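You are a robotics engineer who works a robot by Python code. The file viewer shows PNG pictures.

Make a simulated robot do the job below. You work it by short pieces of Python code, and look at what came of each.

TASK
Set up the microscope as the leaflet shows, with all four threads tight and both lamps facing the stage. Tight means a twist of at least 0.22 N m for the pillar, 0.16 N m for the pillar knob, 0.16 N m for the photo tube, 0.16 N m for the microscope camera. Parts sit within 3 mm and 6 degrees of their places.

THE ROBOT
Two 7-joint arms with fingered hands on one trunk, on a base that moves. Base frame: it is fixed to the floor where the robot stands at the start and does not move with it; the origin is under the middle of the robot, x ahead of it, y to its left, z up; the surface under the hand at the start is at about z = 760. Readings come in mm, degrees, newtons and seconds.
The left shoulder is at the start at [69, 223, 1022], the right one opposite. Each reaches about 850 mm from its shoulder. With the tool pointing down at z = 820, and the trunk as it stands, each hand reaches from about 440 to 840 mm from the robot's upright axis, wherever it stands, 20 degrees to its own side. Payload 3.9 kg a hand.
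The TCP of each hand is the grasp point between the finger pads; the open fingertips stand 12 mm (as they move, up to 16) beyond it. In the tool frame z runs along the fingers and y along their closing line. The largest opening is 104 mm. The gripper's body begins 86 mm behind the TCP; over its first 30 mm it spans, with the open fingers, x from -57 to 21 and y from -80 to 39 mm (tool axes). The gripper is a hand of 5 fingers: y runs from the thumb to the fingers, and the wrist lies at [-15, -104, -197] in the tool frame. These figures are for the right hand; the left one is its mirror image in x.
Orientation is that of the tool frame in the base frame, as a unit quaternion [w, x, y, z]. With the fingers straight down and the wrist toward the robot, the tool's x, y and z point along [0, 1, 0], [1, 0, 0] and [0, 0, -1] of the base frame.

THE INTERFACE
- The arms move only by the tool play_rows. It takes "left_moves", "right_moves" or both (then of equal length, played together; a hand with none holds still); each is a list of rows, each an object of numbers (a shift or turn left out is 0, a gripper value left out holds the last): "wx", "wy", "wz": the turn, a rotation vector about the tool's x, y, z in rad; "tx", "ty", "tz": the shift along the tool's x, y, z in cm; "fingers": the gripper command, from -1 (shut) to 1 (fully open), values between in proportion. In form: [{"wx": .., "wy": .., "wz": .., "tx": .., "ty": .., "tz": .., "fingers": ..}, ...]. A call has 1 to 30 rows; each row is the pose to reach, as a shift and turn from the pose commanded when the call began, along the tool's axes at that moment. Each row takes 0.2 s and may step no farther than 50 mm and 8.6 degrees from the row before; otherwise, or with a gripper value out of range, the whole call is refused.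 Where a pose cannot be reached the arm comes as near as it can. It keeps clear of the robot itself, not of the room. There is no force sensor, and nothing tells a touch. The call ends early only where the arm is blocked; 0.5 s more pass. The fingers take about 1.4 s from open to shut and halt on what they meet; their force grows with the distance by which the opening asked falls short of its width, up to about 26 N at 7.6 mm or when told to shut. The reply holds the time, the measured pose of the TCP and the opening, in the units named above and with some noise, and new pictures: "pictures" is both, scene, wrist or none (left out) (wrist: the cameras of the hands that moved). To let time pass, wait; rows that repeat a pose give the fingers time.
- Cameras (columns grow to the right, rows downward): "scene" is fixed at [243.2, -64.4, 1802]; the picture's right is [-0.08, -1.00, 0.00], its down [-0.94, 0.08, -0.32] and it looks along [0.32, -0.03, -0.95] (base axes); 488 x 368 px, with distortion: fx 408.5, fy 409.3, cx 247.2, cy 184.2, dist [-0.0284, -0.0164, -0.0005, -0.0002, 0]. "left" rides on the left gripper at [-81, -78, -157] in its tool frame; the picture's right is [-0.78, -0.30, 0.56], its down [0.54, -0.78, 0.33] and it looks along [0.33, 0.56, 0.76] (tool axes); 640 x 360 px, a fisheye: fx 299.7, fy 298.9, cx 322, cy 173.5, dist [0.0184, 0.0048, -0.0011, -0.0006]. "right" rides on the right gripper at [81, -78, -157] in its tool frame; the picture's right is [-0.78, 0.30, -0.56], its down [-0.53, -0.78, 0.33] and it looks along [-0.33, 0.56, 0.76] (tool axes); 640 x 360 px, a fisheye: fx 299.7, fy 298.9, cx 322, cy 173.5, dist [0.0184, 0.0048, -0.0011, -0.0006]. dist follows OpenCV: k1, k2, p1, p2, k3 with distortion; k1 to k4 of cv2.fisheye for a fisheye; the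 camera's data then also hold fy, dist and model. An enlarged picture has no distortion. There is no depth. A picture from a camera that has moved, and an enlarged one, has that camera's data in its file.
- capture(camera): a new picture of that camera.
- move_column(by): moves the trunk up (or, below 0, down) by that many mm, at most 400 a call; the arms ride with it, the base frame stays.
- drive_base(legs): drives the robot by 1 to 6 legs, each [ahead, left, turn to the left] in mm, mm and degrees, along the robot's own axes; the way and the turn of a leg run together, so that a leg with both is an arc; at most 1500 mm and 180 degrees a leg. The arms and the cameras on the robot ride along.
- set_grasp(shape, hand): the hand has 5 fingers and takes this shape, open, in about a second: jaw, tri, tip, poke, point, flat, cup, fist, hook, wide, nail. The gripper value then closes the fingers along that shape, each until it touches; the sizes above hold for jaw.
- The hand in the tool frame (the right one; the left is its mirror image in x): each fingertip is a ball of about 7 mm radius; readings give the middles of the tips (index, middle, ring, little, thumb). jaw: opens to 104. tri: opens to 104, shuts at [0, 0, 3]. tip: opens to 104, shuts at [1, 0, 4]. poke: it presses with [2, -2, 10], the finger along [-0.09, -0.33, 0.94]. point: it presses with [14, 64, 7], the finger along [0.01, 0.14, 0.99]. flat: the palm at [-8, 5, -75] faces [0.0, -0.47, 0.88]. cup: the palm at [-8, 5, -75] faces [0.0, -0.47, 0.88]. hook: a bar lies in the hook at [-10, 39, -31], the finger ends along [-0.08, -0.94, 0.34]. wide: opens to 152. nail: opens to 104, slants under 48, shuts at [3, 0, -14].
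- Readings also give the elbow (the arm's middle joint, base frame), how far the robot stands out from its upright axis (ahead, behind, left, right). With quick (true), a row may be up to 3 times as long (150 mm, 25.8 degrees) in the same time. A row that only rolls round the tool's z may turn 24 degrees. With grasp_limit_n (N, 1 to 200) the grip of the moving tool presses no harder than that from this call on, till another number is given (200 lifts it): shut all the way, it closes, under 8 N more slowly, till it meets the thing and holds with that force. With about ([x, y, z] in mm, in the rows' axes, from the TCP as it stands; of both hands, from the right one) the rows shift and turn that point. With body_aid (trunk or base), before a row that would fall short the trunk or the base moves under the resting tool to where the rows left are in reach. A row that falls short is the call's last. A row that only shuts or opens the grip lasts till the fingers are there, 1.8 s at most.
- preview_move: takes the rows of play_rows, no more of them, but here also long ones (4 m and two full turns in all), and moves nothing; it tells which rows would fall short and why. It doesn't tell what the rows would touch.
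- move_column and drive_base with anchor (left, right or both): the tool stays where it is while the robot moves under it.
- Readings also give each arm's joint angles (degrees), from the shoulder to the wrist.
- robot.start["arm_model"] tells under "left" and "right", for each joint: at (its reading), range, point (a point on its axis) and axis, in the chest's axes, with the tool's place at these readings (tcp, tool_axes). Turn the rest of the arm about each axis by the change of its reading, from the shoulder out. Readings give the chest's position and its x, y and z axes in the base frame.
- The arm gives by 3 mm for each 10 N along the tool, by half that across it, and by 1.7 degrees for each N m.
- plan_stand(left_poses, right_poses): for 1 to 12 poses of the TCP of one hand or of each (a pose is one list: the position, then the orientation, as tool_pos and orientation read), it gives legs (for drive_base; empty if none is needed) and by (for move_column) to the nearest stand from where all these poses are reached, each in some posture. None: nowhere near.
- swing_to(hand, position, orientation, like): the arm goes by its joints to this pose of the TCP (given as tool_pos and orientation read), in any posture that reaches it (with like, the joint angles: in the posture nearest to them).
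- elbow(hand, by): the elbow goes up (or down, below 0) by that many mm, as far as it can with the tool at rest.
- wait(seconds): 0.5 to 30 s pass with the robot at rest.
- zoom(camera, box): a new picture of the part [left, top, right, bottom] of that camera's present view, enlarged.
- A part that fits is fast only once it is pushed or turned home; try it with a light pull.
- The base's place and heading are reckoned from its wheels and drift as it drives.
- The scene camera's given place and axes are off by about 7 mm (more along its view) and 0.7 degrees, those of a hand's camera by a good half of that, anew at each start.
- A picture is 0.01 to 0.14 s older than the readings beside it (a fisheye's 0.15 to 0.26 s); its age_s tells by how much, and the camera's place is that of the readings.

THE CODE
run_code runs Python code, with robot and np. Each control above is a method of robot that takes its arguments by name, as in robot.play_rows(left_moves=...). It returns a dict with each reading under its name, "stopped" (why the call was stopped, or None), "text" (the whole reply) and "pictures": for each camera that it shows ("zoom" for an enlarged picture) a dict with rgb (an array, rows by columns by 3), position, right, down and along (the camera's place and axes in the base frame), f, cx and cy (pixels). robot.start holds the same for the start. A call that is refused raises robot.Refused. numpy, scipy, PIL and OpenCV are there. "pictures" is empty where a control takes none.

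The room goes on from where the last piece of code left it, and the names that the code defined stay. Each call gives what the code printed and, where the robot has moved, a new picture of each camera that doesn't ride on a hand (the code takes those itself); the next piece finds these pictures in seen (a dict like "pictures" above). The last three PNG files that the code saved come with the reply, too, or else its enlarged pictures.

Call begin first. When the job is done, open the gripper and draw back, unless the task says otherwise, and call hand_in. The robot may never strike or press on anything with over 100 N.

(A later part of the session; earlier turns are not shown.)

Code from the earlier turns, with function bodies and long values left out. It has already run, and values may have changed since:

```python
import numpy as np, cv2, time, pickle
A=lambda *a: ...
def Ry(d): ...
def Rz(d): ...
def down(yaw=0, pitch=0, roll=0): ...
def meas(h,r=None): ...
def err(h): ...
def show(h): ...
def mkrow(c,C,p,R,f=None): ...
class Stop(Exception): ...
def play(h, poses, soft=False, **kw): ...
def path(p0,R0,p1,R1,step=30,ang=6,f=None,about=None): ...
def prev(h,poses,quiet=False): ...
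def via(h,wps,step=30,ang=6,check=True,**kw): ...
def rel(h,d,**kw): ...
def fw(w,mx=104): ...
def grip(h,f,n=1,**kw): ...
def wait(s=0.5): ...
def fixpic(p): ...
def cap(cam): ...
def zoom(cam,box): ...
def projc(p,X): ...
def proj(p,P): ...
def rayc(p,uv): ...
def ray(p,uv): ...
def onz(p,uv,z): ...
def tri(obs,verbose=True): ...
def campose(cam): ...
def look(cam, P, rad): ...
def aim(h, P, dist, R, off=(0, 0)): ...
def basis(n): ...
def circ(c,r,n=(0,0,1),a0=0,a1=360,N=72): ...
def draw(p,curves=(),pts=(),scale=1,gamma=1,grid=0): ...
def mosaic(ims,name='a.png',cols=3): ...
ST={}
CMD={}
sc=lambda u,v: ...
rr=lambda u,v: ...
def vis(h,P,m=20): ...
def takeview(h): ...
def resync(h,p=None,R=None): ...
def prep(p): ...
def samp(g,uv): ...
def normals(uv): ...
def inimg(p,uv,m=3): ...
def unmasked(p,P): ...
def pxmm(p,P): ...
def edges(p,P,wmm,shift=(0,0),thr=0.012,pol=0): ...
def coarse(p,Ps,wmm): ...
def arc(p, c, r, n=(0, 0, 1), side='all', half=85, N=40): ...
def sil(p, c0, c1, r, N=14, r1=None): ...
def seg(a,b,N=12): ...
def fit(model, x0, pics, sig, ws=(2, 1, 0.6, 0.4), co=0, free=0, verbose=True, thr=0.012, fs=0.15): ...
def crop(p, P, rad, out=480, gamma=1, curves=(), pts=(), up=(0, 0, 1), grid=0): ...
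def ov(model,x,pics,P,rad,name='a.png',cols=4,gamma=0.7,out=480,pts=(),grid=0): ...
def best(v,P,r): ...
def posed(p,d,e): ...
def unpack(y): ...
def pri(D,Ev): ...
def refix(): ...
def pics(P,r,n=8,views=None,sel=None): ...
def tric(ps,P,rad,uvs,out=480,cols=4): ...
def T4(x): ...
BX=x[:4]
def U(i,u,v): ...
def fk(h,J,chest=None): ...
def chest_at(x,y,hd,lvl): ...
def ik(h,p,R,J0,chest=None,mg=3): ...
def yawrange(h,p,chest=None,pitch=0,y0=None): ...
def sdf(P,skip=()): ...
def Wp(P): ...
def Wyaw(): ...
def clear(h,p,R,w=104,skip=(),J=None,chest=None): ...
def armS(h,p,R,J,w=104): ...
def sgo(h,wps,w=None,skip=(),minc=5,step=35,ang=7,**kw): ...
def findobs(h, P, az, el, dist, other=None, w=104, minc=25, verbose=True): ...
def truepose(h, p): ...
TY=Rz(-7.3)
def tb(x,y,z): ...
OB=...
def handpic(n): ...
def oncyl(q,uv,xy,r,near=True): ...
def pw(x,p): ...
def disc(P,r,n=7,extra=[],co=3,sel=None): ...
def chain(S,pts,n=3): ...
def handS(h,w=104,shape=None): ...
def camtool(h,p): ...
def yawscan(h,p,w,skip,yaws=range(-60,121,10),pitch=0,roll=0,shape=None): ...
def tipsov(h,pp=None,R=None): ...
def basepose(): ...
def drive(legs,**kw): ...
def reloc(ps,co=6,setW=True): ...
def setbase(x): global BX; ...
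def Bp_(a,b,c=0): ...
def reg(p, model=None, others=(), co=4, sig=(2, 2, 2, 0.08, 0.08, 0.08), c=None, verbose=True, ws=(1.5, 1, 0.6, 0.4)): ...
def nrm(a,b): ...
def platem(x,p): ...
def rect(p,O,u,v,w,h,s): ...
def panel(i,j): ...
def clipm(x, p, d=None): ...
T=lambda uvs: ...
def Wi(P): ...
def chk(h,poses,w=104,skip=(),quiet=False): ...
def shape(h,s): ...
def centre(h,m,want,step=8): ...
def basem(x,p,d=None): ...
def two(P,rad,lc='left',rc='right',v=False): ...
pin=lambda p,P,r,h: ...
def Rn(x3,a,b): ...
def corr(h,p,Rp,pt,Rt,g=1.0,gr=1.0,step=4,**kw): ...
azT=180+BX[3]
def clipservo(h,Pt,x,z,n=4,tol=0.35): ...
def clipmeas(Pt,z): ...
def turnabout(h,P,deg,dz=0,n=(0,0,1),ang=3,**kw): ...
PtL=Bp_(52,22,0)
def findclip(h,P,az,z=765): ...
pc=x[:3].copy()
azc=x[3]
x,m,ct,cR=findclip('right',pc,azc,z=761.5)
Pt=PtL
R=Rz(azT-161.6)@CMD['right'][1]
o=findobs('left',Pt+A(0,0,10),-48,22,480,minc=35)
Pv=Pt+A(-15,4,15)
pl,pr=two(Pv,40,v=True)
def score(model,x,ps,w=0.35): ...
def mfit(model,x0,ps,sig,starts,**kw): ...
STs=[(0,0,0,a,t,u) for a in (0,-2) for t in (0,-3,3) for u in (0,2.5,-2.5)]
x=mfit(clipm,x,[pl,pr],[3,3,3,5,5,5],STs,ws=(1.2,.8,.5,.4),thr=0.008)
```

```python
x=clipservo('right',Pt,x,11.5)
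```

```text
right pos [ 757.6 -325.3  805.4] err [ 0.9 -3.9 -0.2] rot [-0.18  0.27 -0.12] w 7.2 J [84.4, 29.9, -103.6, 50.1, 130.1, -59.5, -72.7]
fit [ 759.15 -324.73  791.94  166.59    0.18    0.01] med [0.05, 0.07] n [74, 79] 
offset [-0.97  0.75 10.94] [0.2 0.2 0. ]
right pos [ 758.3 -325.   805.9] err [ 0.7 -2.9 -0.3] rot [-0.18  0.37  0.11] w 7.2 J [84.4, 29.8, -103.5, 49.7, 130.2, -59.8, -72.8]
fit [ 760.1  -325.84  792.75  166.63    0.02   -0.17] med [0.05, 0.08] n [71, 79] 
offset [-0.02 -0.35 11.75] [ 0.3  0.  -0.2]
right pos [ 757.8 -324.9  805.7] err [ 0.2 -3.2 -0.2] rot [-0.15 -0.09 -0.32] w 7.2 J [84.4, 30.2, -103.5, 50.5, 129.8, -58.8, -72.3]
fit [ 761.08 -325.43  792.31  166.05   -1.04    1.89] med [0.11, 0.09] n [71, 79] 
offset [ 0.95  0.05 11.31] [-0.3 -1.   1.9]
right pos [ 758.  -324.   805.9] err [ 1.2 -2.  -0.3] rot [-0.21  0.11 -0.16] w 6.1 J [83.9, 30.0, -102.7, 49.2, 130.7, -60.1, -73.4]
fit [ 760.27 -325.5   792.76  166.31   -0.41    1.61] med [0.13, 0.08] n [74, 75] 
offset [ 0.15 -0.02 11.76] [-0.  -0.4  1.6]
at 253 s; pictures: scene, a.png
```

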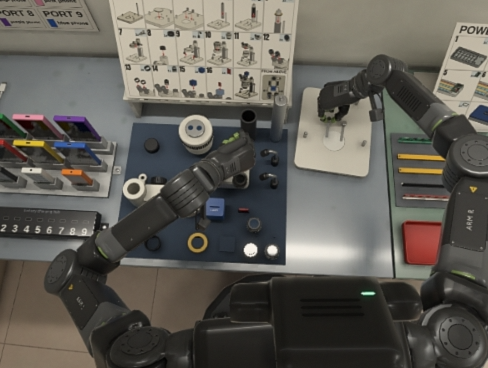

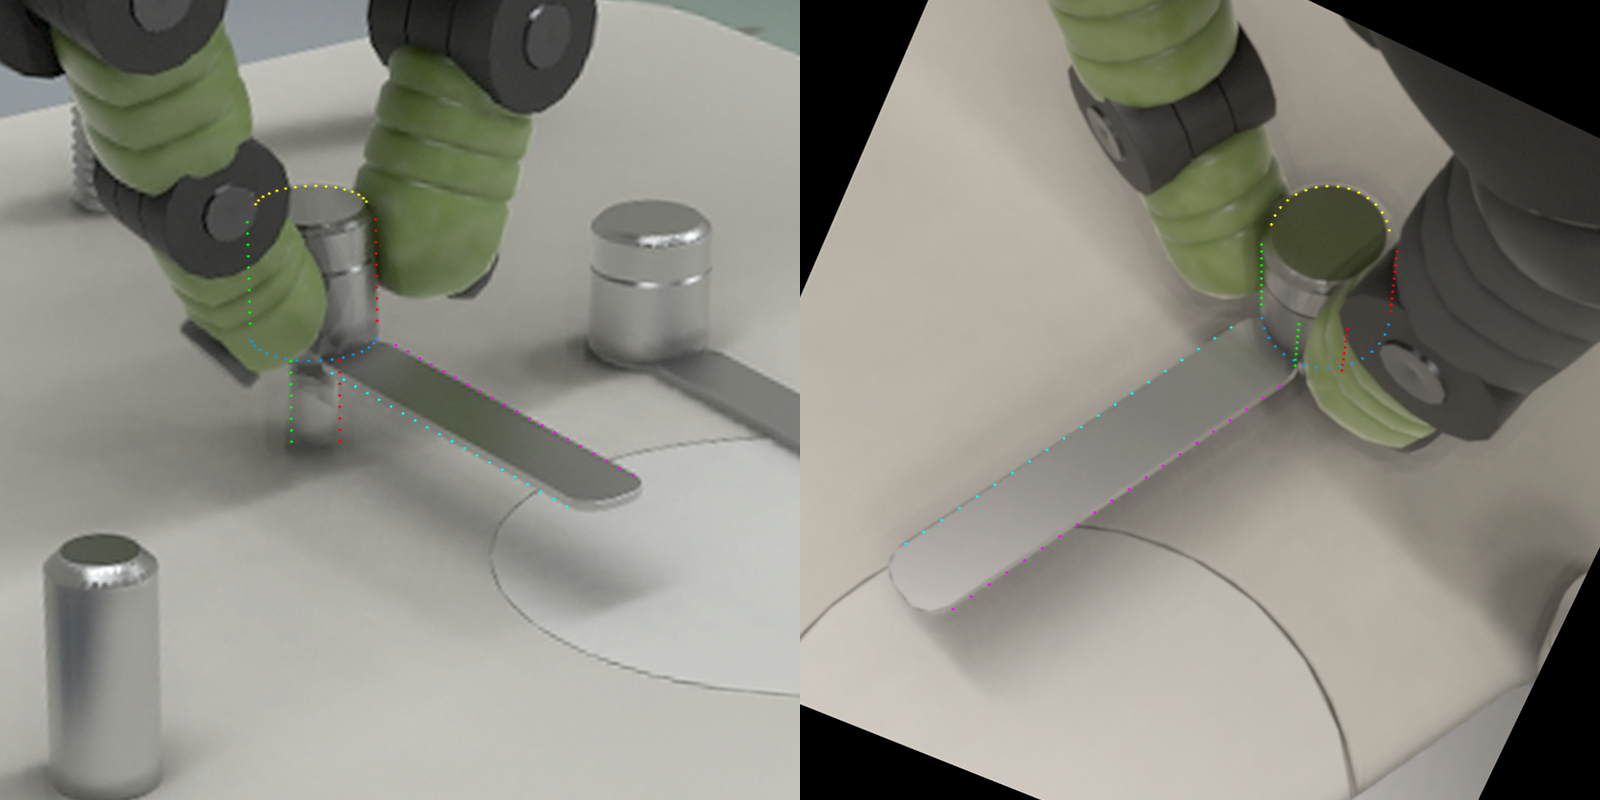

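```python
rel('right',(0,0,-6),step=1.5); x,ps=clipmeas(Pt,5.7); ims=[draw(crop(p,Pt+A(-15,4,8),40,640),clipm(x,p)) for p in ps]
def release(h,w,n=5):
    c,C=CMD[h]; w0=ST['r'][h+'_gripper_width']
    r=play(h,[(c,C,fw(a)) for a in np.linspace(max(w0-4,0),w,n)]+[(c,C,fw(w))]); print(h,'width',r[h+'_gripper_width'])
if x[2]-Pt[2]<7:
    rel('right',(0,0,-(x[2]-Pt[2])-0.2),step=1.5); x,ps=clipmeas(Pt,0.3); ims+=[draw(crop(p,Pt+A(-15,4,8),40,640),clipm(x,p)) for p in ps]
    release('right',21); x,ps=clipmeas(Pt,0); ims+=[draw(crop(p,Pt+A(-15,4,8),40,640),clipm(x,p)) for p in ps]
mosaic(ims[0::2]+ims[1::2],cols=len(ims)//2)
```

```text
right pos [ 757.  -324.1  798.9] err [ 0.2 -2.1 -1.3] rot [-0.11 -0.01 -0.27] w 6.1 J [83.2, 29.6, -102.5, 48.4, 130.6, -60.0, -73.9]
fit [ 760.58 -325.43  787.02  165.23   -1.71    2.39] med [0.09, 0.08] n [73, 81] 
offset [0.45 0.05 6.02] [-1.1 -1.7  2.4]
right pos [ 757.2 -325.8  795. ] err [ 0.4 -3.8  1. ] rot [-0.11 -0.01 -0.27] w 7.3 J [82.5, 29.3, -102.1, 47.7, 130.5, -59.8, -74.5]
fit [ 760.72 -325.65  781.54  162.91   -0.32    0.64] med [0.12, 0.07] n [69, 75] 
offset [ 0.6  -0.16  0.54] [-3.5 -0.3  0.6]
right width 22.1
fit [ 760.67 -325.93  781.51  167.17   -0.61    0.38] med [0.1, 0.07] n [89, 88] 
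offset [ 0.55 -0.44  0.51] [ 0.8 -0.6  0.4]
at 259 s; pictures: scene, a.png
```

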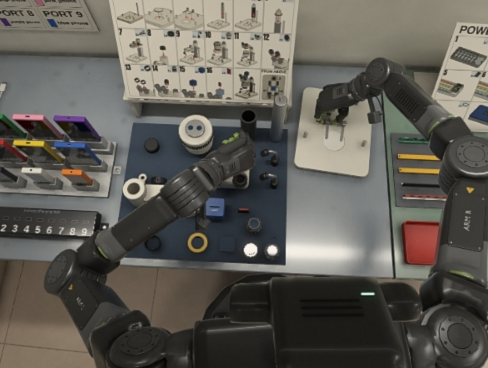

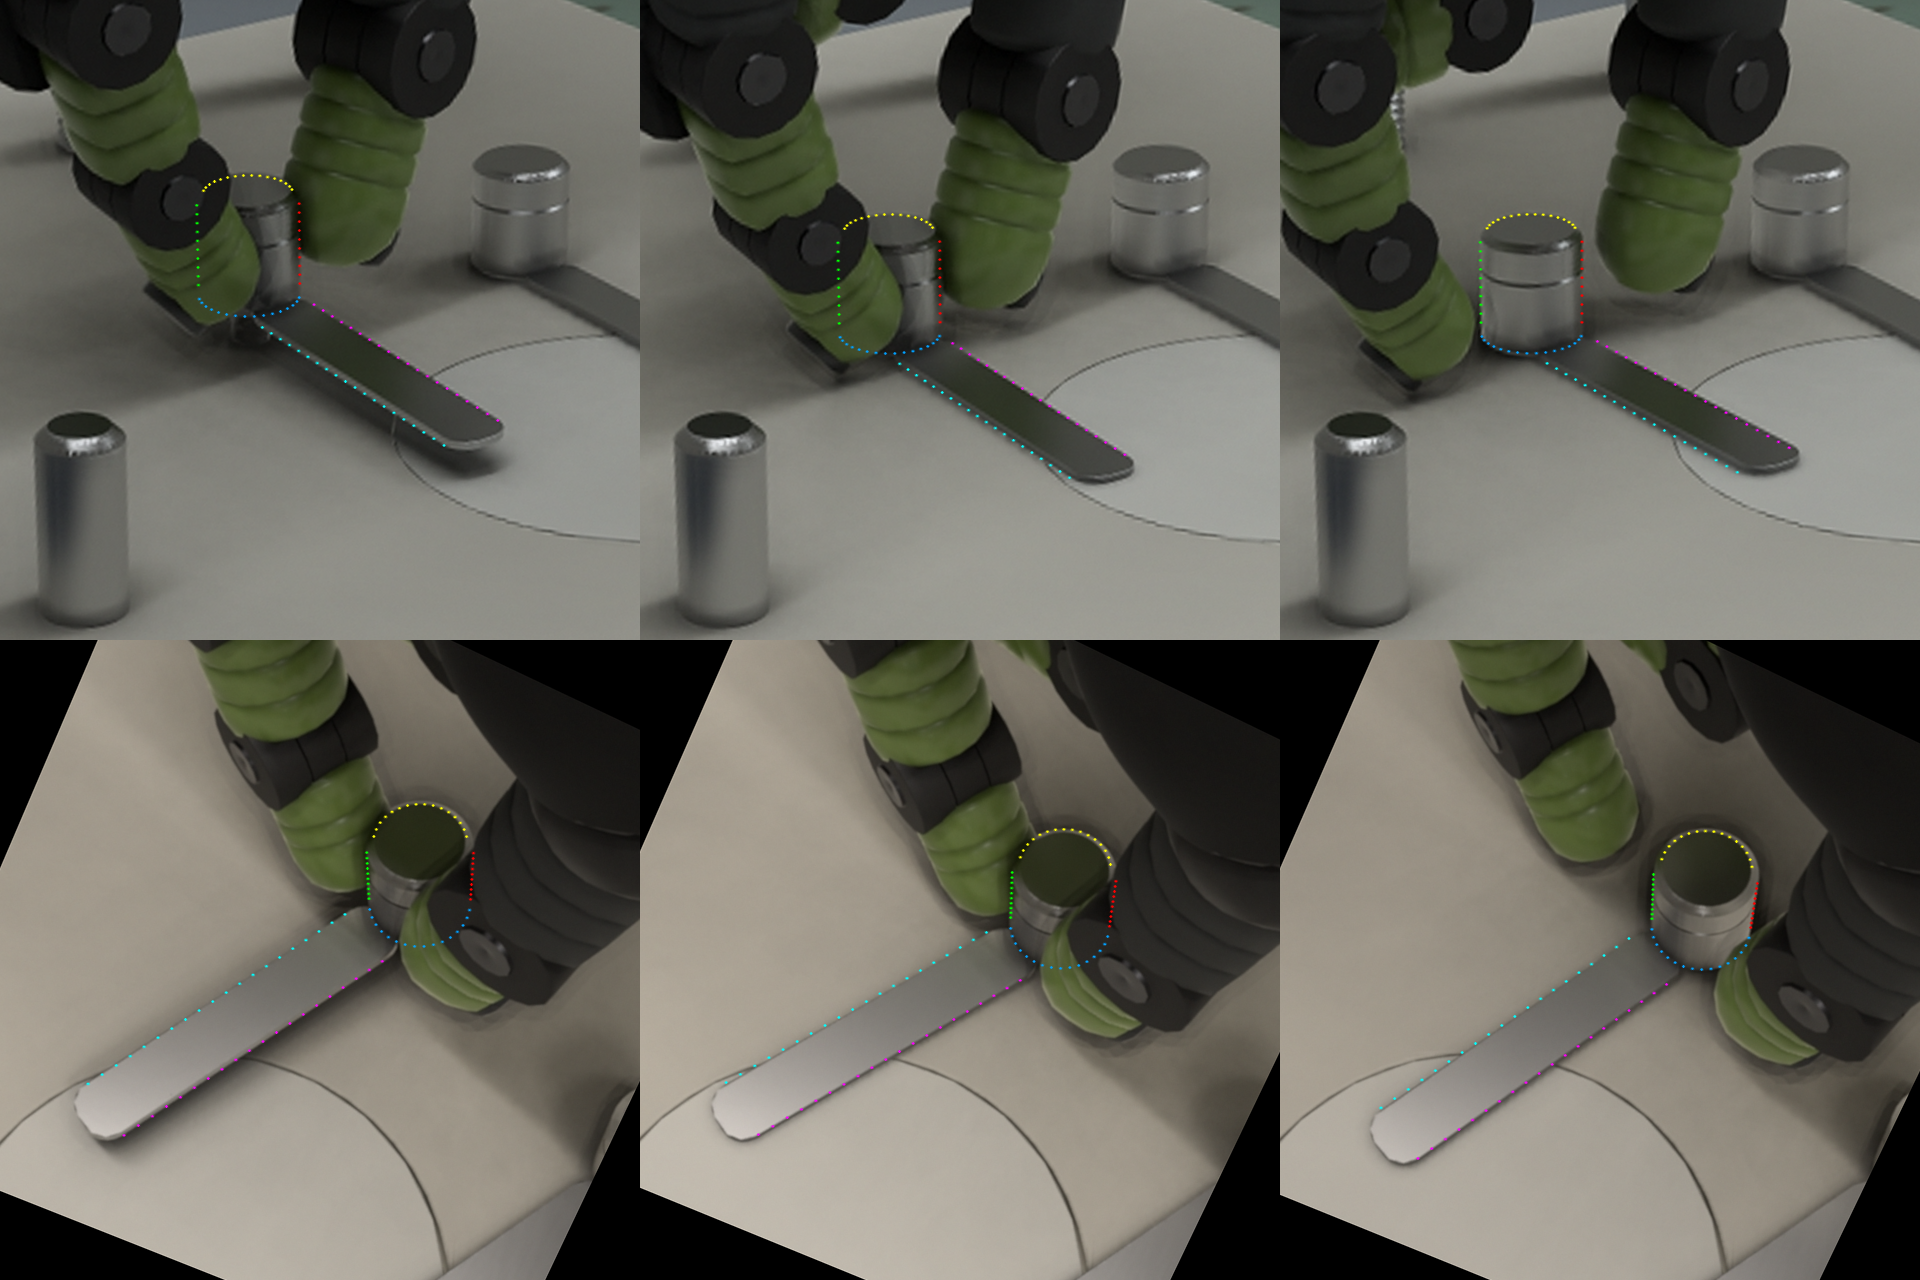

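```python
rel('right',(0,0,20),step=5); OB['cpL']=('cyl',760.1,-327.4,6.5,796); ST['hid']=('cpR','cpL')
sgo('right',[(CMD['right'][0]+A(0,0,50),None),((680,-330,930),down(50,15))],skip=('cpL',))
wait(0.5); ps=two(Bp_(30,0,5),55); ps.append(look('scene',Bp_(30,0,5),55)); reg(look('scene',Bp_(30,0),125),others=(ps[2],))
for y in (22,-22): x=fit(clipm,[*Bp_(52,y,0.3),azT,0,0],ps,[1,1,.5,3,0,0],ws=(1.5,1,.6,.4),thr=0.008); print(x[:3]-Bp_(52,y),x[3]-azT)
ov(None,None,ps,Bp_(30,0,5),55,out=600)
Pp=Wp(A(731,-177,870))
sgo('left',[(CMD['left'][0]+A(-30,40,40),None),((560,20,1000),down(-45,35))],minc=20); wait(0.5)
PV=[look('left',Pp,135),look('right',Pp,135),look('scene',Pp,135)]
PT=[look('left',Pp+A(0,0,100),30),look('scene',Pp+A(0,0,100),30)]
ov(None,None,PV,Pp,135,'b.png',out=640,grid=40); ov(None,None,PT,Pp+A(0,0,100),30,'c.png',out=640,grid=40)
```

```text
right pos [ 756.9 -325.3  815.3] err [ 0.1 -3.3  1.3] rot [-0.34  0.01 -0.15] w 21.5 J [85.5, 30.3, -104.5, 50.1, 132.0, -60.0, -73.0]
clearance (36.3, 'rod', 61, 0, 7) other arm 206
right pos [ 681.4 -330.9  932.2] err [ 1.4 -0.9  2.2] rot [-0.07 -0.   -0.13] w 21.6 J [108.2, 61.3, -120.4, 104.9, 111.2, -21.1, -22.5]
fit [ 0.46 -0.38 -1.1   0.02  0.05 -0.03] med [0.06] n [144] 
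fit [ 760.61 -326.09  781.35  167.34    0.      0.  ] med [0.12, 0.2, 0.16] n [88, 81, 84] 
[ 0.4896 -0.6034  0.3505] 0.9821103910167608
fit [ 750.17 -368.65  781.43  163.41    0.      0.  ] med [0.11, 0.04, 0.17] n [87, 19, 83] 
[ 0.4228 -0.4091  0.4258] -2.9535602634643396
clearance (104.7, 'tubes', 40, 0, 12) other arm 231
left pos [ 559.7   17.7 1000.2] err [-0.3 -2.3  0.2] rot [-0.26 -0.02 -0.16] w 23.7 J [10.4, 55.5, -6.1, 139.8, 63.8, -44.9, 4.1]
at 267 s; pictures: scene, a.png, b.png, c.png
```

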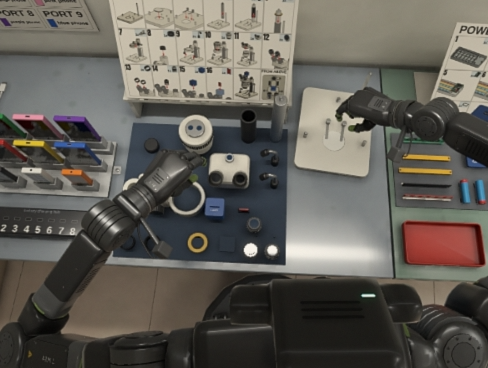

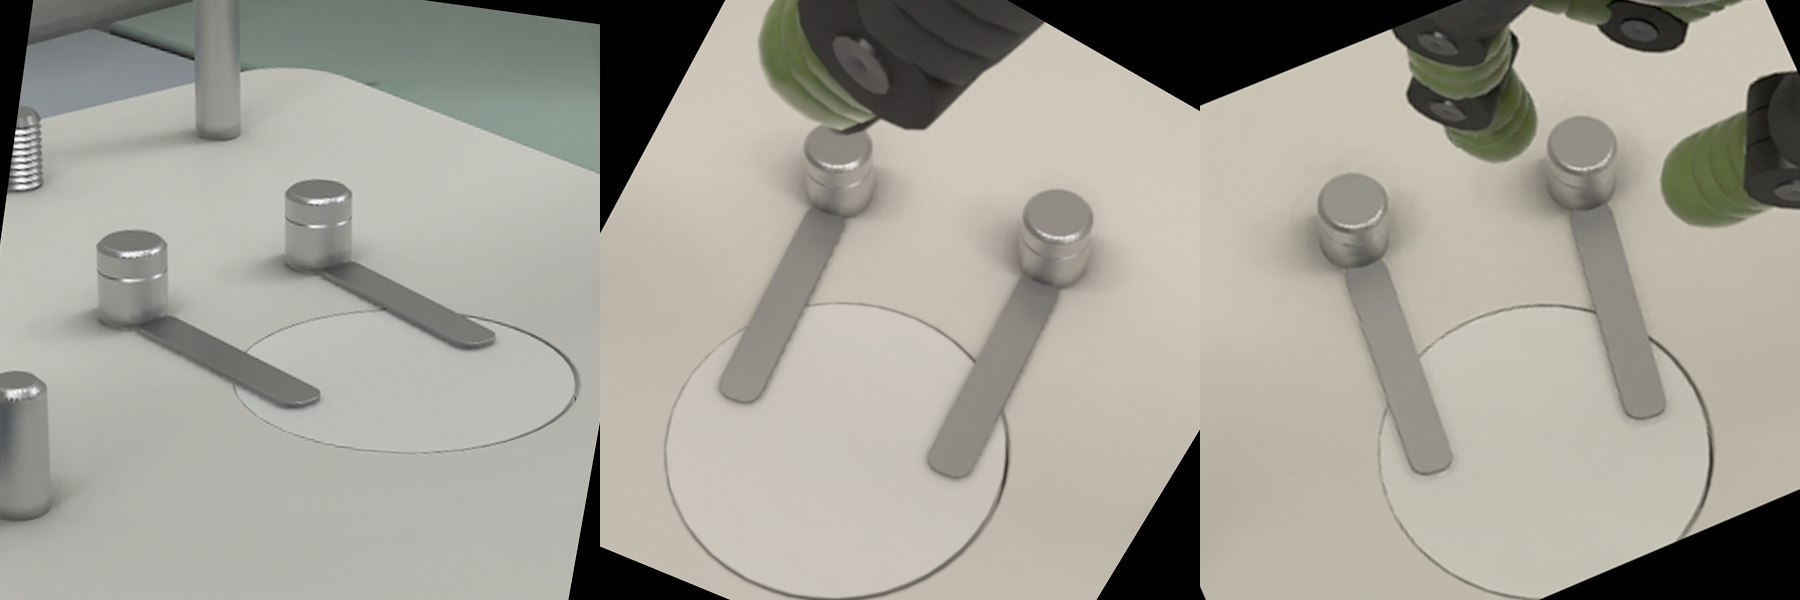

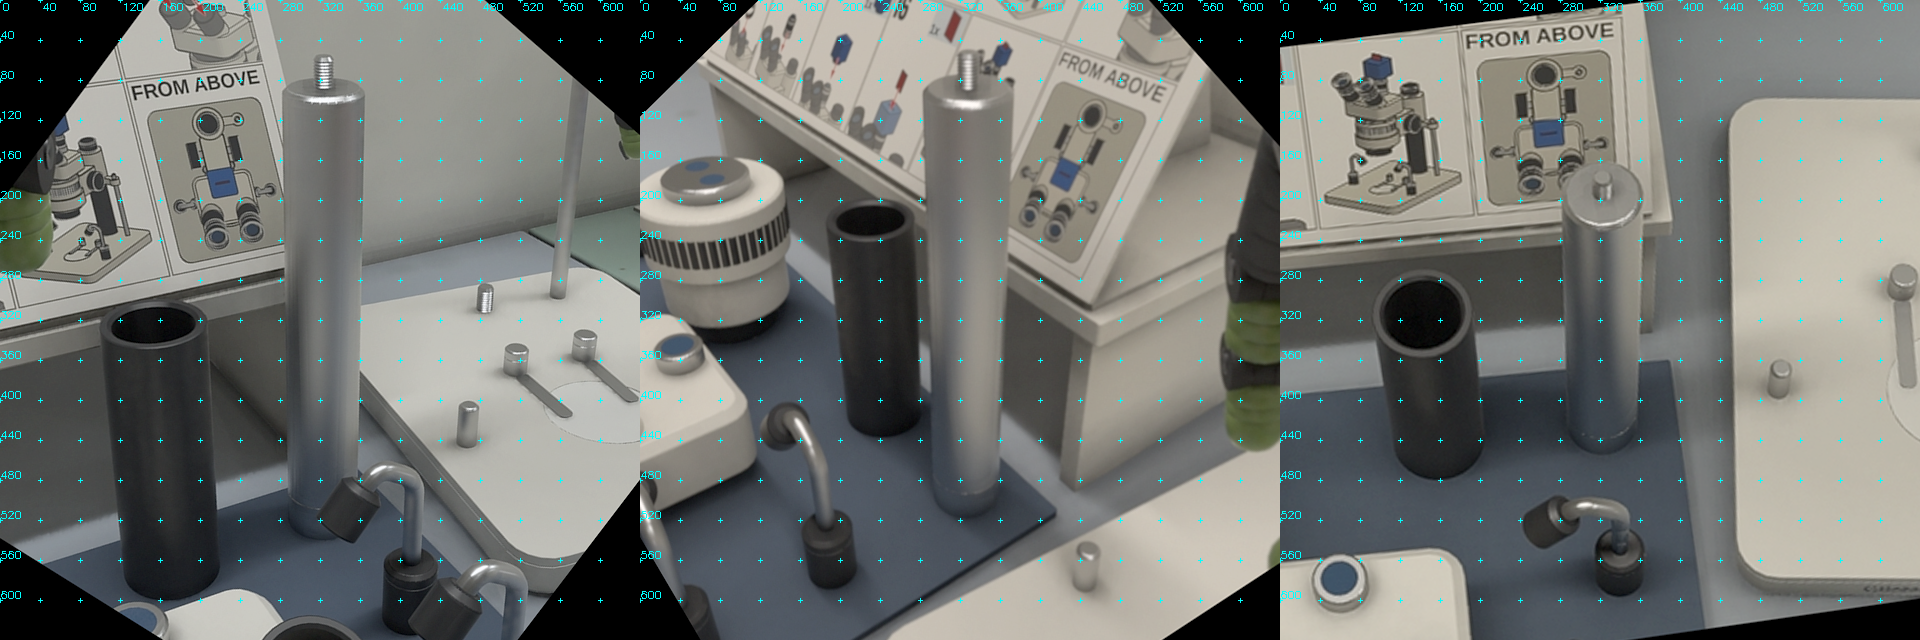

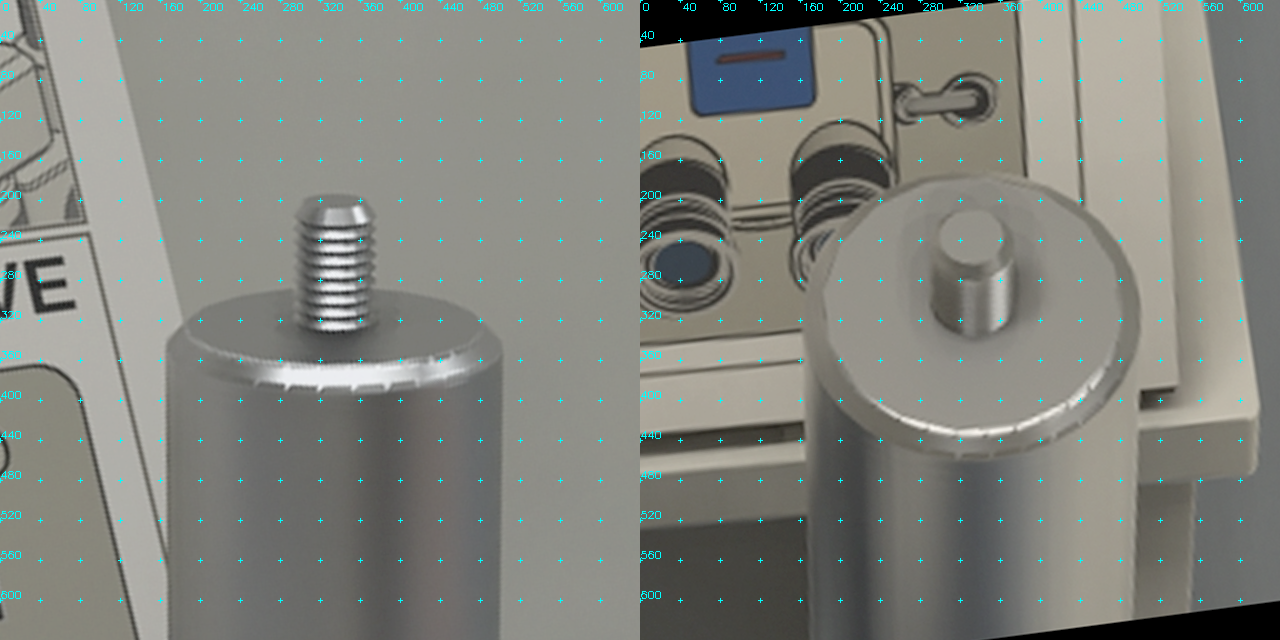

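```python
PD=A(15.8,203)
def tubem(x,p,r,L,top=None,bot=True,z0=4,z1=4,N=40):
    n=nrm(x[3],x[4]); c=A(x[:3]); cs=sil(p,c+n*z0,c+n*(L-z1),r,N)
    if bot: cs.append(arc(p,c,r-0.2,n,'near',75,24))
    if top is not None: cs.append(arc(p,c+n*L,top,n,'far',70,24))
    return cs
x=fit(lambda x,p:tubem(x[:5],p,x[5],x[6],x[5]-1.8),[732,-176,765,0,0,15.8,203],PV+PT,[3,3,0.3,0,0,1,5],co=3,free=1.0); pil=x
s0=tric(PV,Pp,135,[(155,324),(868,221),(1422,313)],640)
x=fit(lambda x,p:tubem(x[:5],p,x[5],x[6],x[5]-0.5)+[arc(p,x[:3]+A(0,0,x[6]),x[7],side='all')],[s0[0],s0[1],765,0,0,20.5,s0[2]-765,17],PV,[3,3,0.3,0,0,1,5,1],co=3,free=1.0,thr=0.006); slv=x
ov(lambda x,p:tubem(pil[:5],p,pil[5],pil[6],pil[5]-1.8)+tubem(slv[:5],p,slv[5],slv[6],slv[5]-.5)+[circ(slv[:3]+A(0,0,slv[6]),slv[7])],None,PV,Pp,135,out=640)
print('ledge corner'); tric(PV,Pp,135,[None,(1098,322),(1672,219)],640); print('sheet corner'); tric(PV,Pp,135,[None,(1091,305),(1650,209)],640)
print('stud top'); tric(PT,Pp+A(0,0,100),30,[(335,202),(971,236)],640)
```

```text
fit [ 732.34 -177.43  764.92    0.      0.     15.96  204.99] med [0.07, 0.28, 0.12, 0.03, 0.07] n [105, 110, 112, 51, 38] shift [[1.0, 0.6], [0.0, 0.4], [-0.8, -0.2], [1.1, 0.8], [-0.6, -0.5]]
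tri [ 741.2 -102.9  885.4] miss [1.0, 0.7, 1.38]
fit [ 741.71 -102.79  764.93    0.      0.     20.63  120.84   16.12] med [0.18, 0.09, 0.27] n [164, 160, 166] shift [[0.8, 0.4], [-0.2, 0.5], [-0.5, -0.2]]
ledge corner
tri [ 771.5 -216.8  870. ] miss [0.03, 0.03]
sheet corner
tri [ 777.4 -208.4  871.8] miss [0.17, 0.17]
stud top
tri [ 732.5 -177.3  980.9] miss [0.71, 0.71]
at 267 s; pictures: a.png
```

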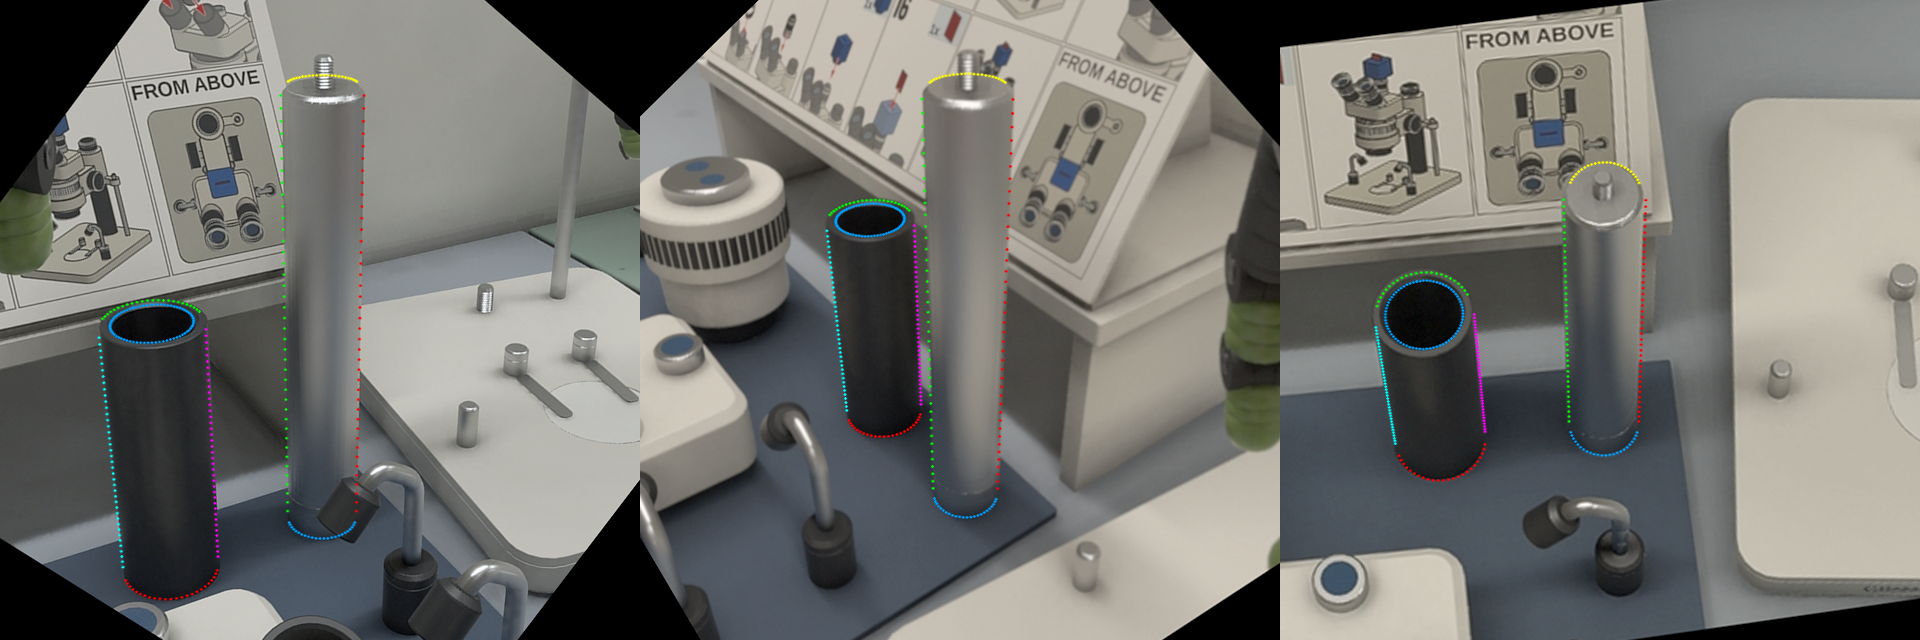

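```python
OB['pillar']=('cyl',*Wi(A(732.3,-177.4,0))[:2],16,981); OB['sleeve']=('cyl',*Wi(A(741.7,-102.8,0))[:2],20.6,885.5)
OB['ledge']=('box',Wi(A(771,-218,817))+TY@A(90,218,0),TY,A(90,220,55))
OB['leaflet']=('box',Wi(A(850.3,-218.5,1003))+TY@A(35,213,-19.6),TY@Ry(29.3),A(40,216,152))
Ppil=A(732.3,-177.4,954); R=down(42)
yawscan('right',Ppil,52,('pillar',),yaws=range(-20,80,10),shape='tri')
sgo('right',[((680,-300,1030),R)]); shape('right','tri'); grip('right',fw(52))
sgo('right',[(Ppil+A(0,2,60),R),(Ppil+A(0,2,0),R)],skip=('pillar',),minc=8,step=20); wait(0.5)
def pilm(x,p): return tubem(x,p,16,204,14.2)
pr=look('right',Ppil+A(0,0,-60),110); pl=look('left',Ppil,60)
x=fit(lambda x,p:tubem(x,p,16,204,14.2,z0=60,bot=False),[732.3,-177.4,765,0,0],[pr],[3,3,0.5,0,0],co=3); ct,cR=camtool('right',pr); m=cR.T@(x[:3]+A(0,0,204)-ct); print('top in tool',m,ST['r']['right_fingertips'])
mosaic([draw(crop(pr,Ppil+A(0,0,-20),70,640),pilm(x,pr)+tipsov('right',ct,cR)(x,pr)),crop(pl,Ppil,60,640)])
```

```text
[(-20, 41.5, 'leaflet'), (-10, 42.0, 'leaflet'), (0, 41.8, 'leaflet'), (10, 41.8, 'leaflet'), (20, 43.0, 'leaflet'), (30, 45.2, 'leaflet'), (40, 48.4, 'leaflet'), (50, 51.6, 'leaflet'), (60, 55.0, 'leaflet'), (70, 56.3, 'leaflet')]
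clearance (98.4, 'pillar', 4, 1, 3) other arm 295
right pos [ 679.6 -300.8 1029.3] err [-0.4 -0.8 -0.7] rot [-0.06  0.15 -0.16] w 21.6 J [126.9, 48.4, -122.3, 102.9, 105.8, -43.3, 7.2]
right width 51.5 tips [[9.0, 32.2, 4.2], [-8.7, 32.4, 4.5], [-25.5, -8.5, -54.5], [-35.6, -8.3, -60.9], [0.0, -34.1, 3.2]]
clearance (49.4, 'leaflet', 10, 9, 10) other arm 164
right pos [ 733.4 -178.6  953.5] err [ 1.1 -3.2 -0.5] rot [-0.06  0.15 -0.16] w 52.0 J [114.9, 24.9, -124.0, 88.2, 99.3, -32.1, 20.2]
fit [ 732.15 -177.5   764.95    0.      0.  ] med [0.14] n [98] 
top in tool [  2.0196  -1.4549 -17.3032] [[9.0, 32.2, 4.2], [-8.7, 32.4, 4.5], [-25.5, -8.5, -54.5], [-35.7, -7.9, -61.3], [0.0, -34.1, 3.2]]
at 275 s; pictures: scene, a.png
```

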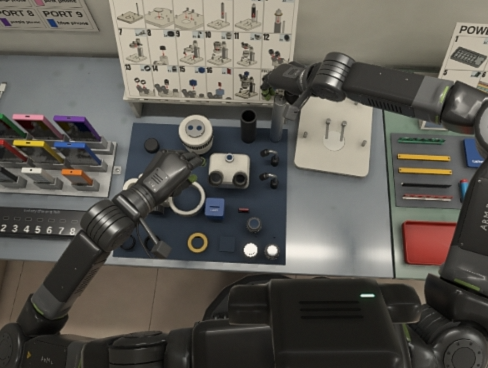

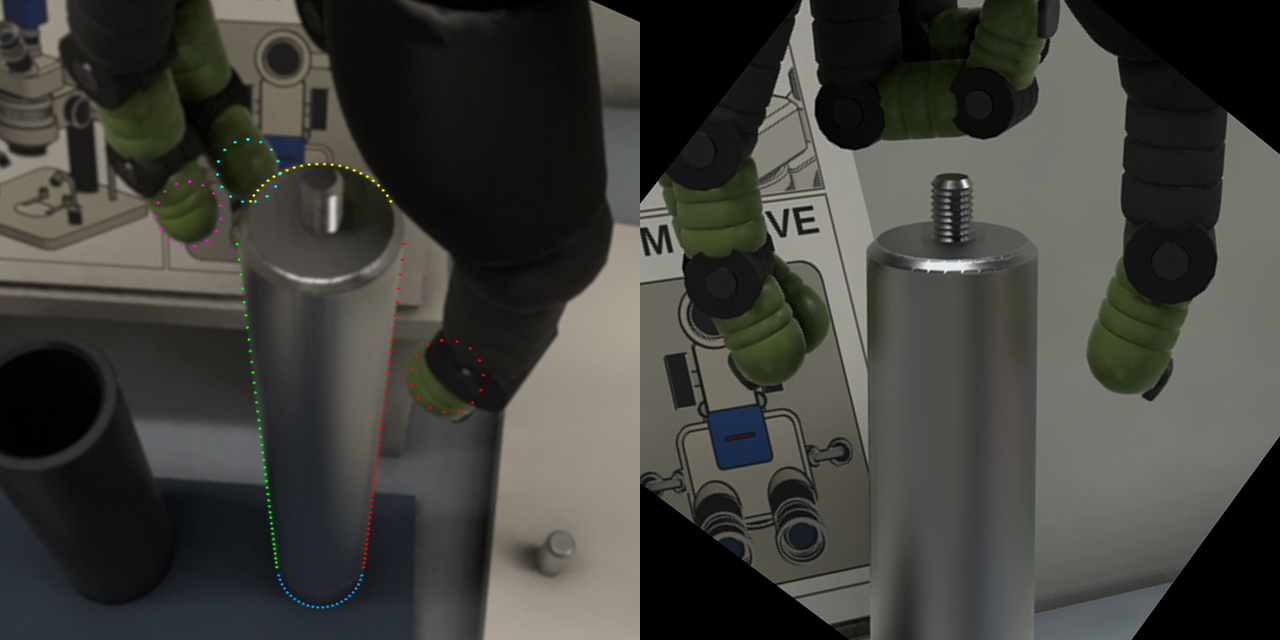

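```python
grip('right',-1,n=2,grasp_limit_n=7); grip('right',-1,n=3,grasp_limit_n=200); show('right')
a=look('left',Ppil,60)
rel('right',(0,0,12),step=4); rel('right',(-8,0,45),step=12); wait(0.5)
b=look('left',Ppil+A(0,0,57),60); pl=look('left',Ppil+A(0,0,-30),125); pr=look('right',Ppil+A(0,0,-30),110)
ct,cR=camtool('right',pr)
x=fit(pilm,[*(ct+cR@A(0,0.5,188)),0,0],[pr,pl],[3,3,3,2,2],co=4,free=1.0); print('bottom in tool',cR.T@(x[:3]-ct))
mosaic([crop(a,Ppil,60,480),crop(b,Ppil+A(0,0,57),60,480)]+[draw(crop(p,Ppil+A(0,0,-30),125,480),pilm(x,p)) for p in (pl,pr)],cols=4)
```

```text
right width 23.8 tips [[9.3, 18.8, 4.1], [-8.9, 18.3, 4.1], [-25.5, -4.7, -65.2], [-36.2, -6.1, -69.6], [0.2, -20.9, 3.0]]
right width 21.1 tips [[9.3, 18.8, 4.1], [-8.7, 17.5, 4.3], [-25.5, -4.7, -65.2], [-36.2, -6.1, -69.6], [0.9, -20.1, 2.6]]
right pos [ 734.9 -178.3  952.8] err [ 2.6 -2.9 -1.2] rot [-0.06  0.15 -0.31] w 21.1 J [114.9, 25.0, -124.0, 88.4, 99.1, -32.0, 20.4]
right pos [ 734.1 -177.4  965.5] err [ 1.8 -2.  -0.5] rot [-0.06  0.15 -0.16] w 20.5 J [115.9, 25.3, -122.9, 88.6, 100.0, -33.6, 19.8]
right pos [ 725.4 -176.2 1011. ] err [ 1.1 -0.8  0. ] rot [-0.06  0.15 -0.16] w 20.4 J [121.8, 26.5, -121.1, 90.1, 105.3, -38.3, 17.8]
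fit [ 724.34 -178.19  822.33    0.55    0.24] med [0.1, 0.07] n [87, 112] shift [[-0.5, 0.8], [-0.4, 1.0]]
bottom in tool [  1.2481  -0.1532 189.1926]
at 282 s; pictures: scene, a.png
```

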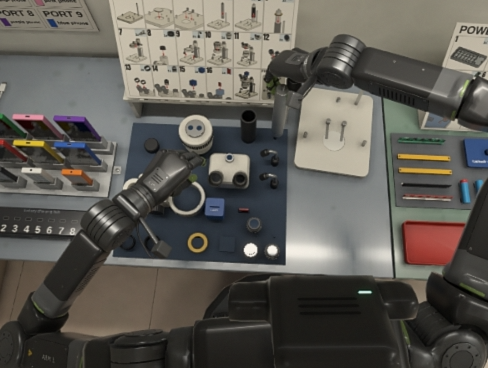

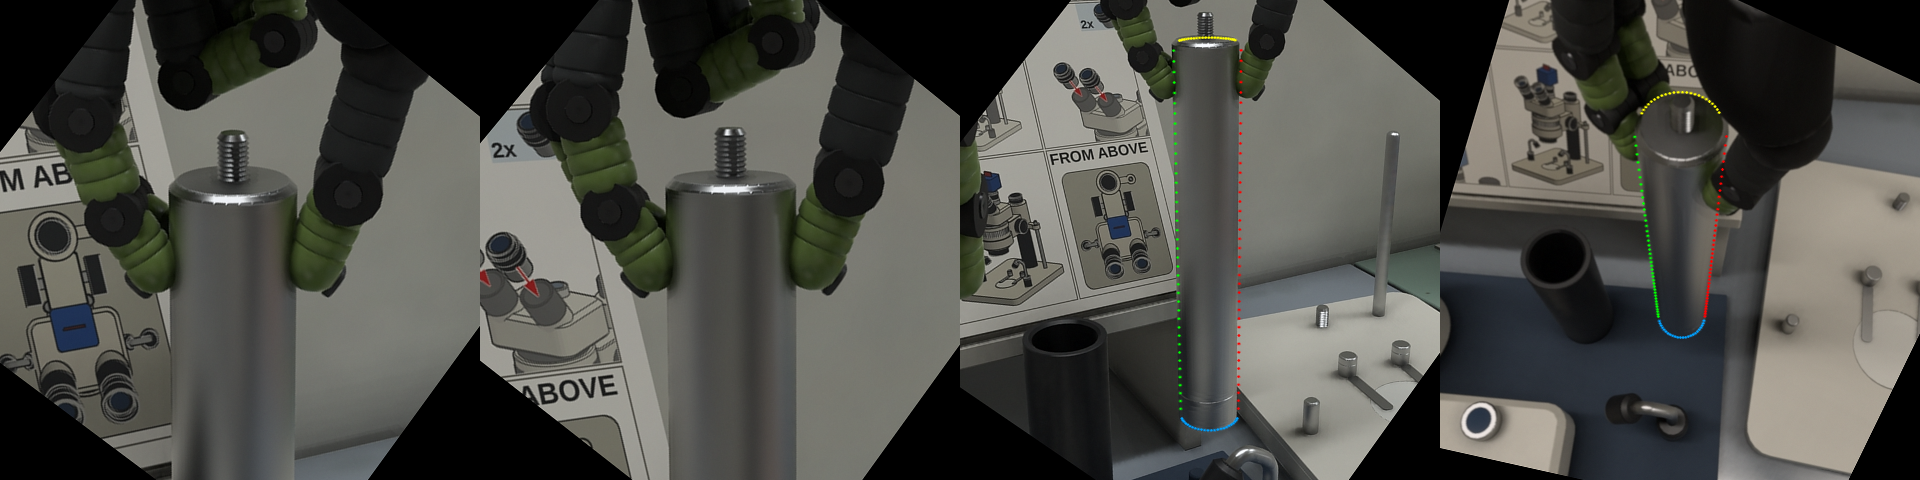

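```python
del OB['pillar']
PS_=Bp_(125.15,0,0); R=down(42)
sgo('right',[((722,-290,1015),R),(PS_+A(-1,2,234),R),(PS_+A(-1,2,189+24),R)],minc=10,step=20)
c,C=CMD['right']
for a0 in (42,52,60):
    ps=path(c,C,c,down(a0),ang=6)+path(c,down(a0),c,down(-60),ang=6); print(a0,prev('right',ps),chk('right',ps,50))
for az,el,d in [(-50,15,480),(-55,18,480),(-45,15,450)]:
    print(az,el,d); o=findobs('left',PS_+A(0,0,60),az,el,d,other=[(c,down(42)),(c,down(-10)),(c,down(-60))],minc=35)
```

```text
clearance (63.4, 'rod', 40, 14, 15) other arm 206
right pos [ 825.  -364.9  994.6] err [-0.  -2.8  0.6] rot [ 0.05  0.1  -0.16] w 20.5 J [107.1, 36.2, -110.7, 58.6, 122.5, -51.8, -28.1]
clearance (46.1, 'leaflet', 63, 17, 18) other arm 314
42 True (46.1, 'leaflet', 63, 17, 18)
clearance (46.1, 'leaflet', 63, 20, 21) other arm 314
52 True (46.1, 'leaflet', 63, 20, 21)
clearance (46.1, 'leaflet', 63, 22, 23) other arm 314
60 True (46.1, 'leaflet', 63, 22, 23)
-50 15 480
obs [706. -83. 964.] ((73.9, 'phones', 76), 177, array([ 46.,  35., -49., 116.,  37., -46., -42.]), (50, -90)) 30
-55 18 480
obs [737. -70. 960.] ((65.0, 'phones', 76), 177, array([ 52.,  35., -47., 104.,  59., -46., -50.]), (50, -90)) 31
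-45 15 450
obs [697. -98. 896.] ((36.6, 'head', 40), 179, array([ 37.,  29., -42., 110.,  37., -46., -16.]), (50, -90)) 28
at 286 s; pictures: scene
```

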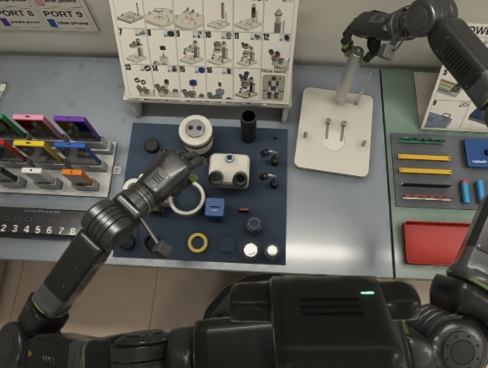

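```python
o=findobs('left',PS_+A(0,0,70),-45,14,500,other=[(c,down(42)),(c,down(-10)),(c,down(-60))],minc=40)
sgo('left',[(o[0]+A(-20,30,40),o[1]),o],minc=25); wait(0.5)
ST['hid']=('cpR','cpL')
def pilpics(top=True):
    out=[]
    a=look('left',Bp_(30,0),125); b=look('left',PS_+A(0,0,25),45); c=look('left',PS_+A(0,0,120),125); ST['regx']=reg(a,others=(b,c),verbose=False); ST['reg_left']=a
    d=look('right',Bp_(70,0),110); e=look('right',PS_+A(0,0,70),75); reg(d,others=(e,),verbose=False); ST['reg_right']=d
    return [b,c,e]
ps=pilpics(); x=fit(pilm,[*(PS_+A(0,0,24)),0,0],ps,[3,3,3,2,2],co=4); print(x[:3]-PS_)
def pilshow(x,ps,name='a.png'):
    st=lambda p:pin(p,PS_,4.85,15)
    mosaic([draw(crop(ps[0],PS_+A(0,0,25),45,640),pilm(x,ps[0])+st(ps[0])),draw(crop(ps[1],PS_+A(0,0,120),135,640),pilm(x,ps[1])),draw(crop(ps[2],PS_+A(0,0,70),100,640),pilm(x,ps[2])+st(ps[2]))],name)
pilshow(x,ps); mosaic([draw(crop(ST['reg_'+c],Bp_(50,0),130,640),basem(BX,ST['reg_'+c])) for c in ('left','right')],'b.png')
```

```text
obs [668. -76. 965.] ((86.7, 'zoom', 40), 199, array([ 41.,  36., -46., 125.,  27., -52., -28.]), (50, -90)) 28
clearance (87.0, 'sleeve', 0, 10, 11) other arm 263
left pos [667.3 -77.1 962.7] err [-0.5 -1.6 -2.4] rot [ 0.19  0.18 -0.22] w 23.7 J [39.6, 35.3, -44.8, 126.0, 27.0, -53.6, -30.0]
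fit [ 823.65 -365.39  808.21    0.11    0.43] med [0.05, 0.08, 0.08] n [20, 104, 45] 
[-2.3747 -1.2742 27.2096]
at 290 s; pictures: scene, a.png, b.png
```

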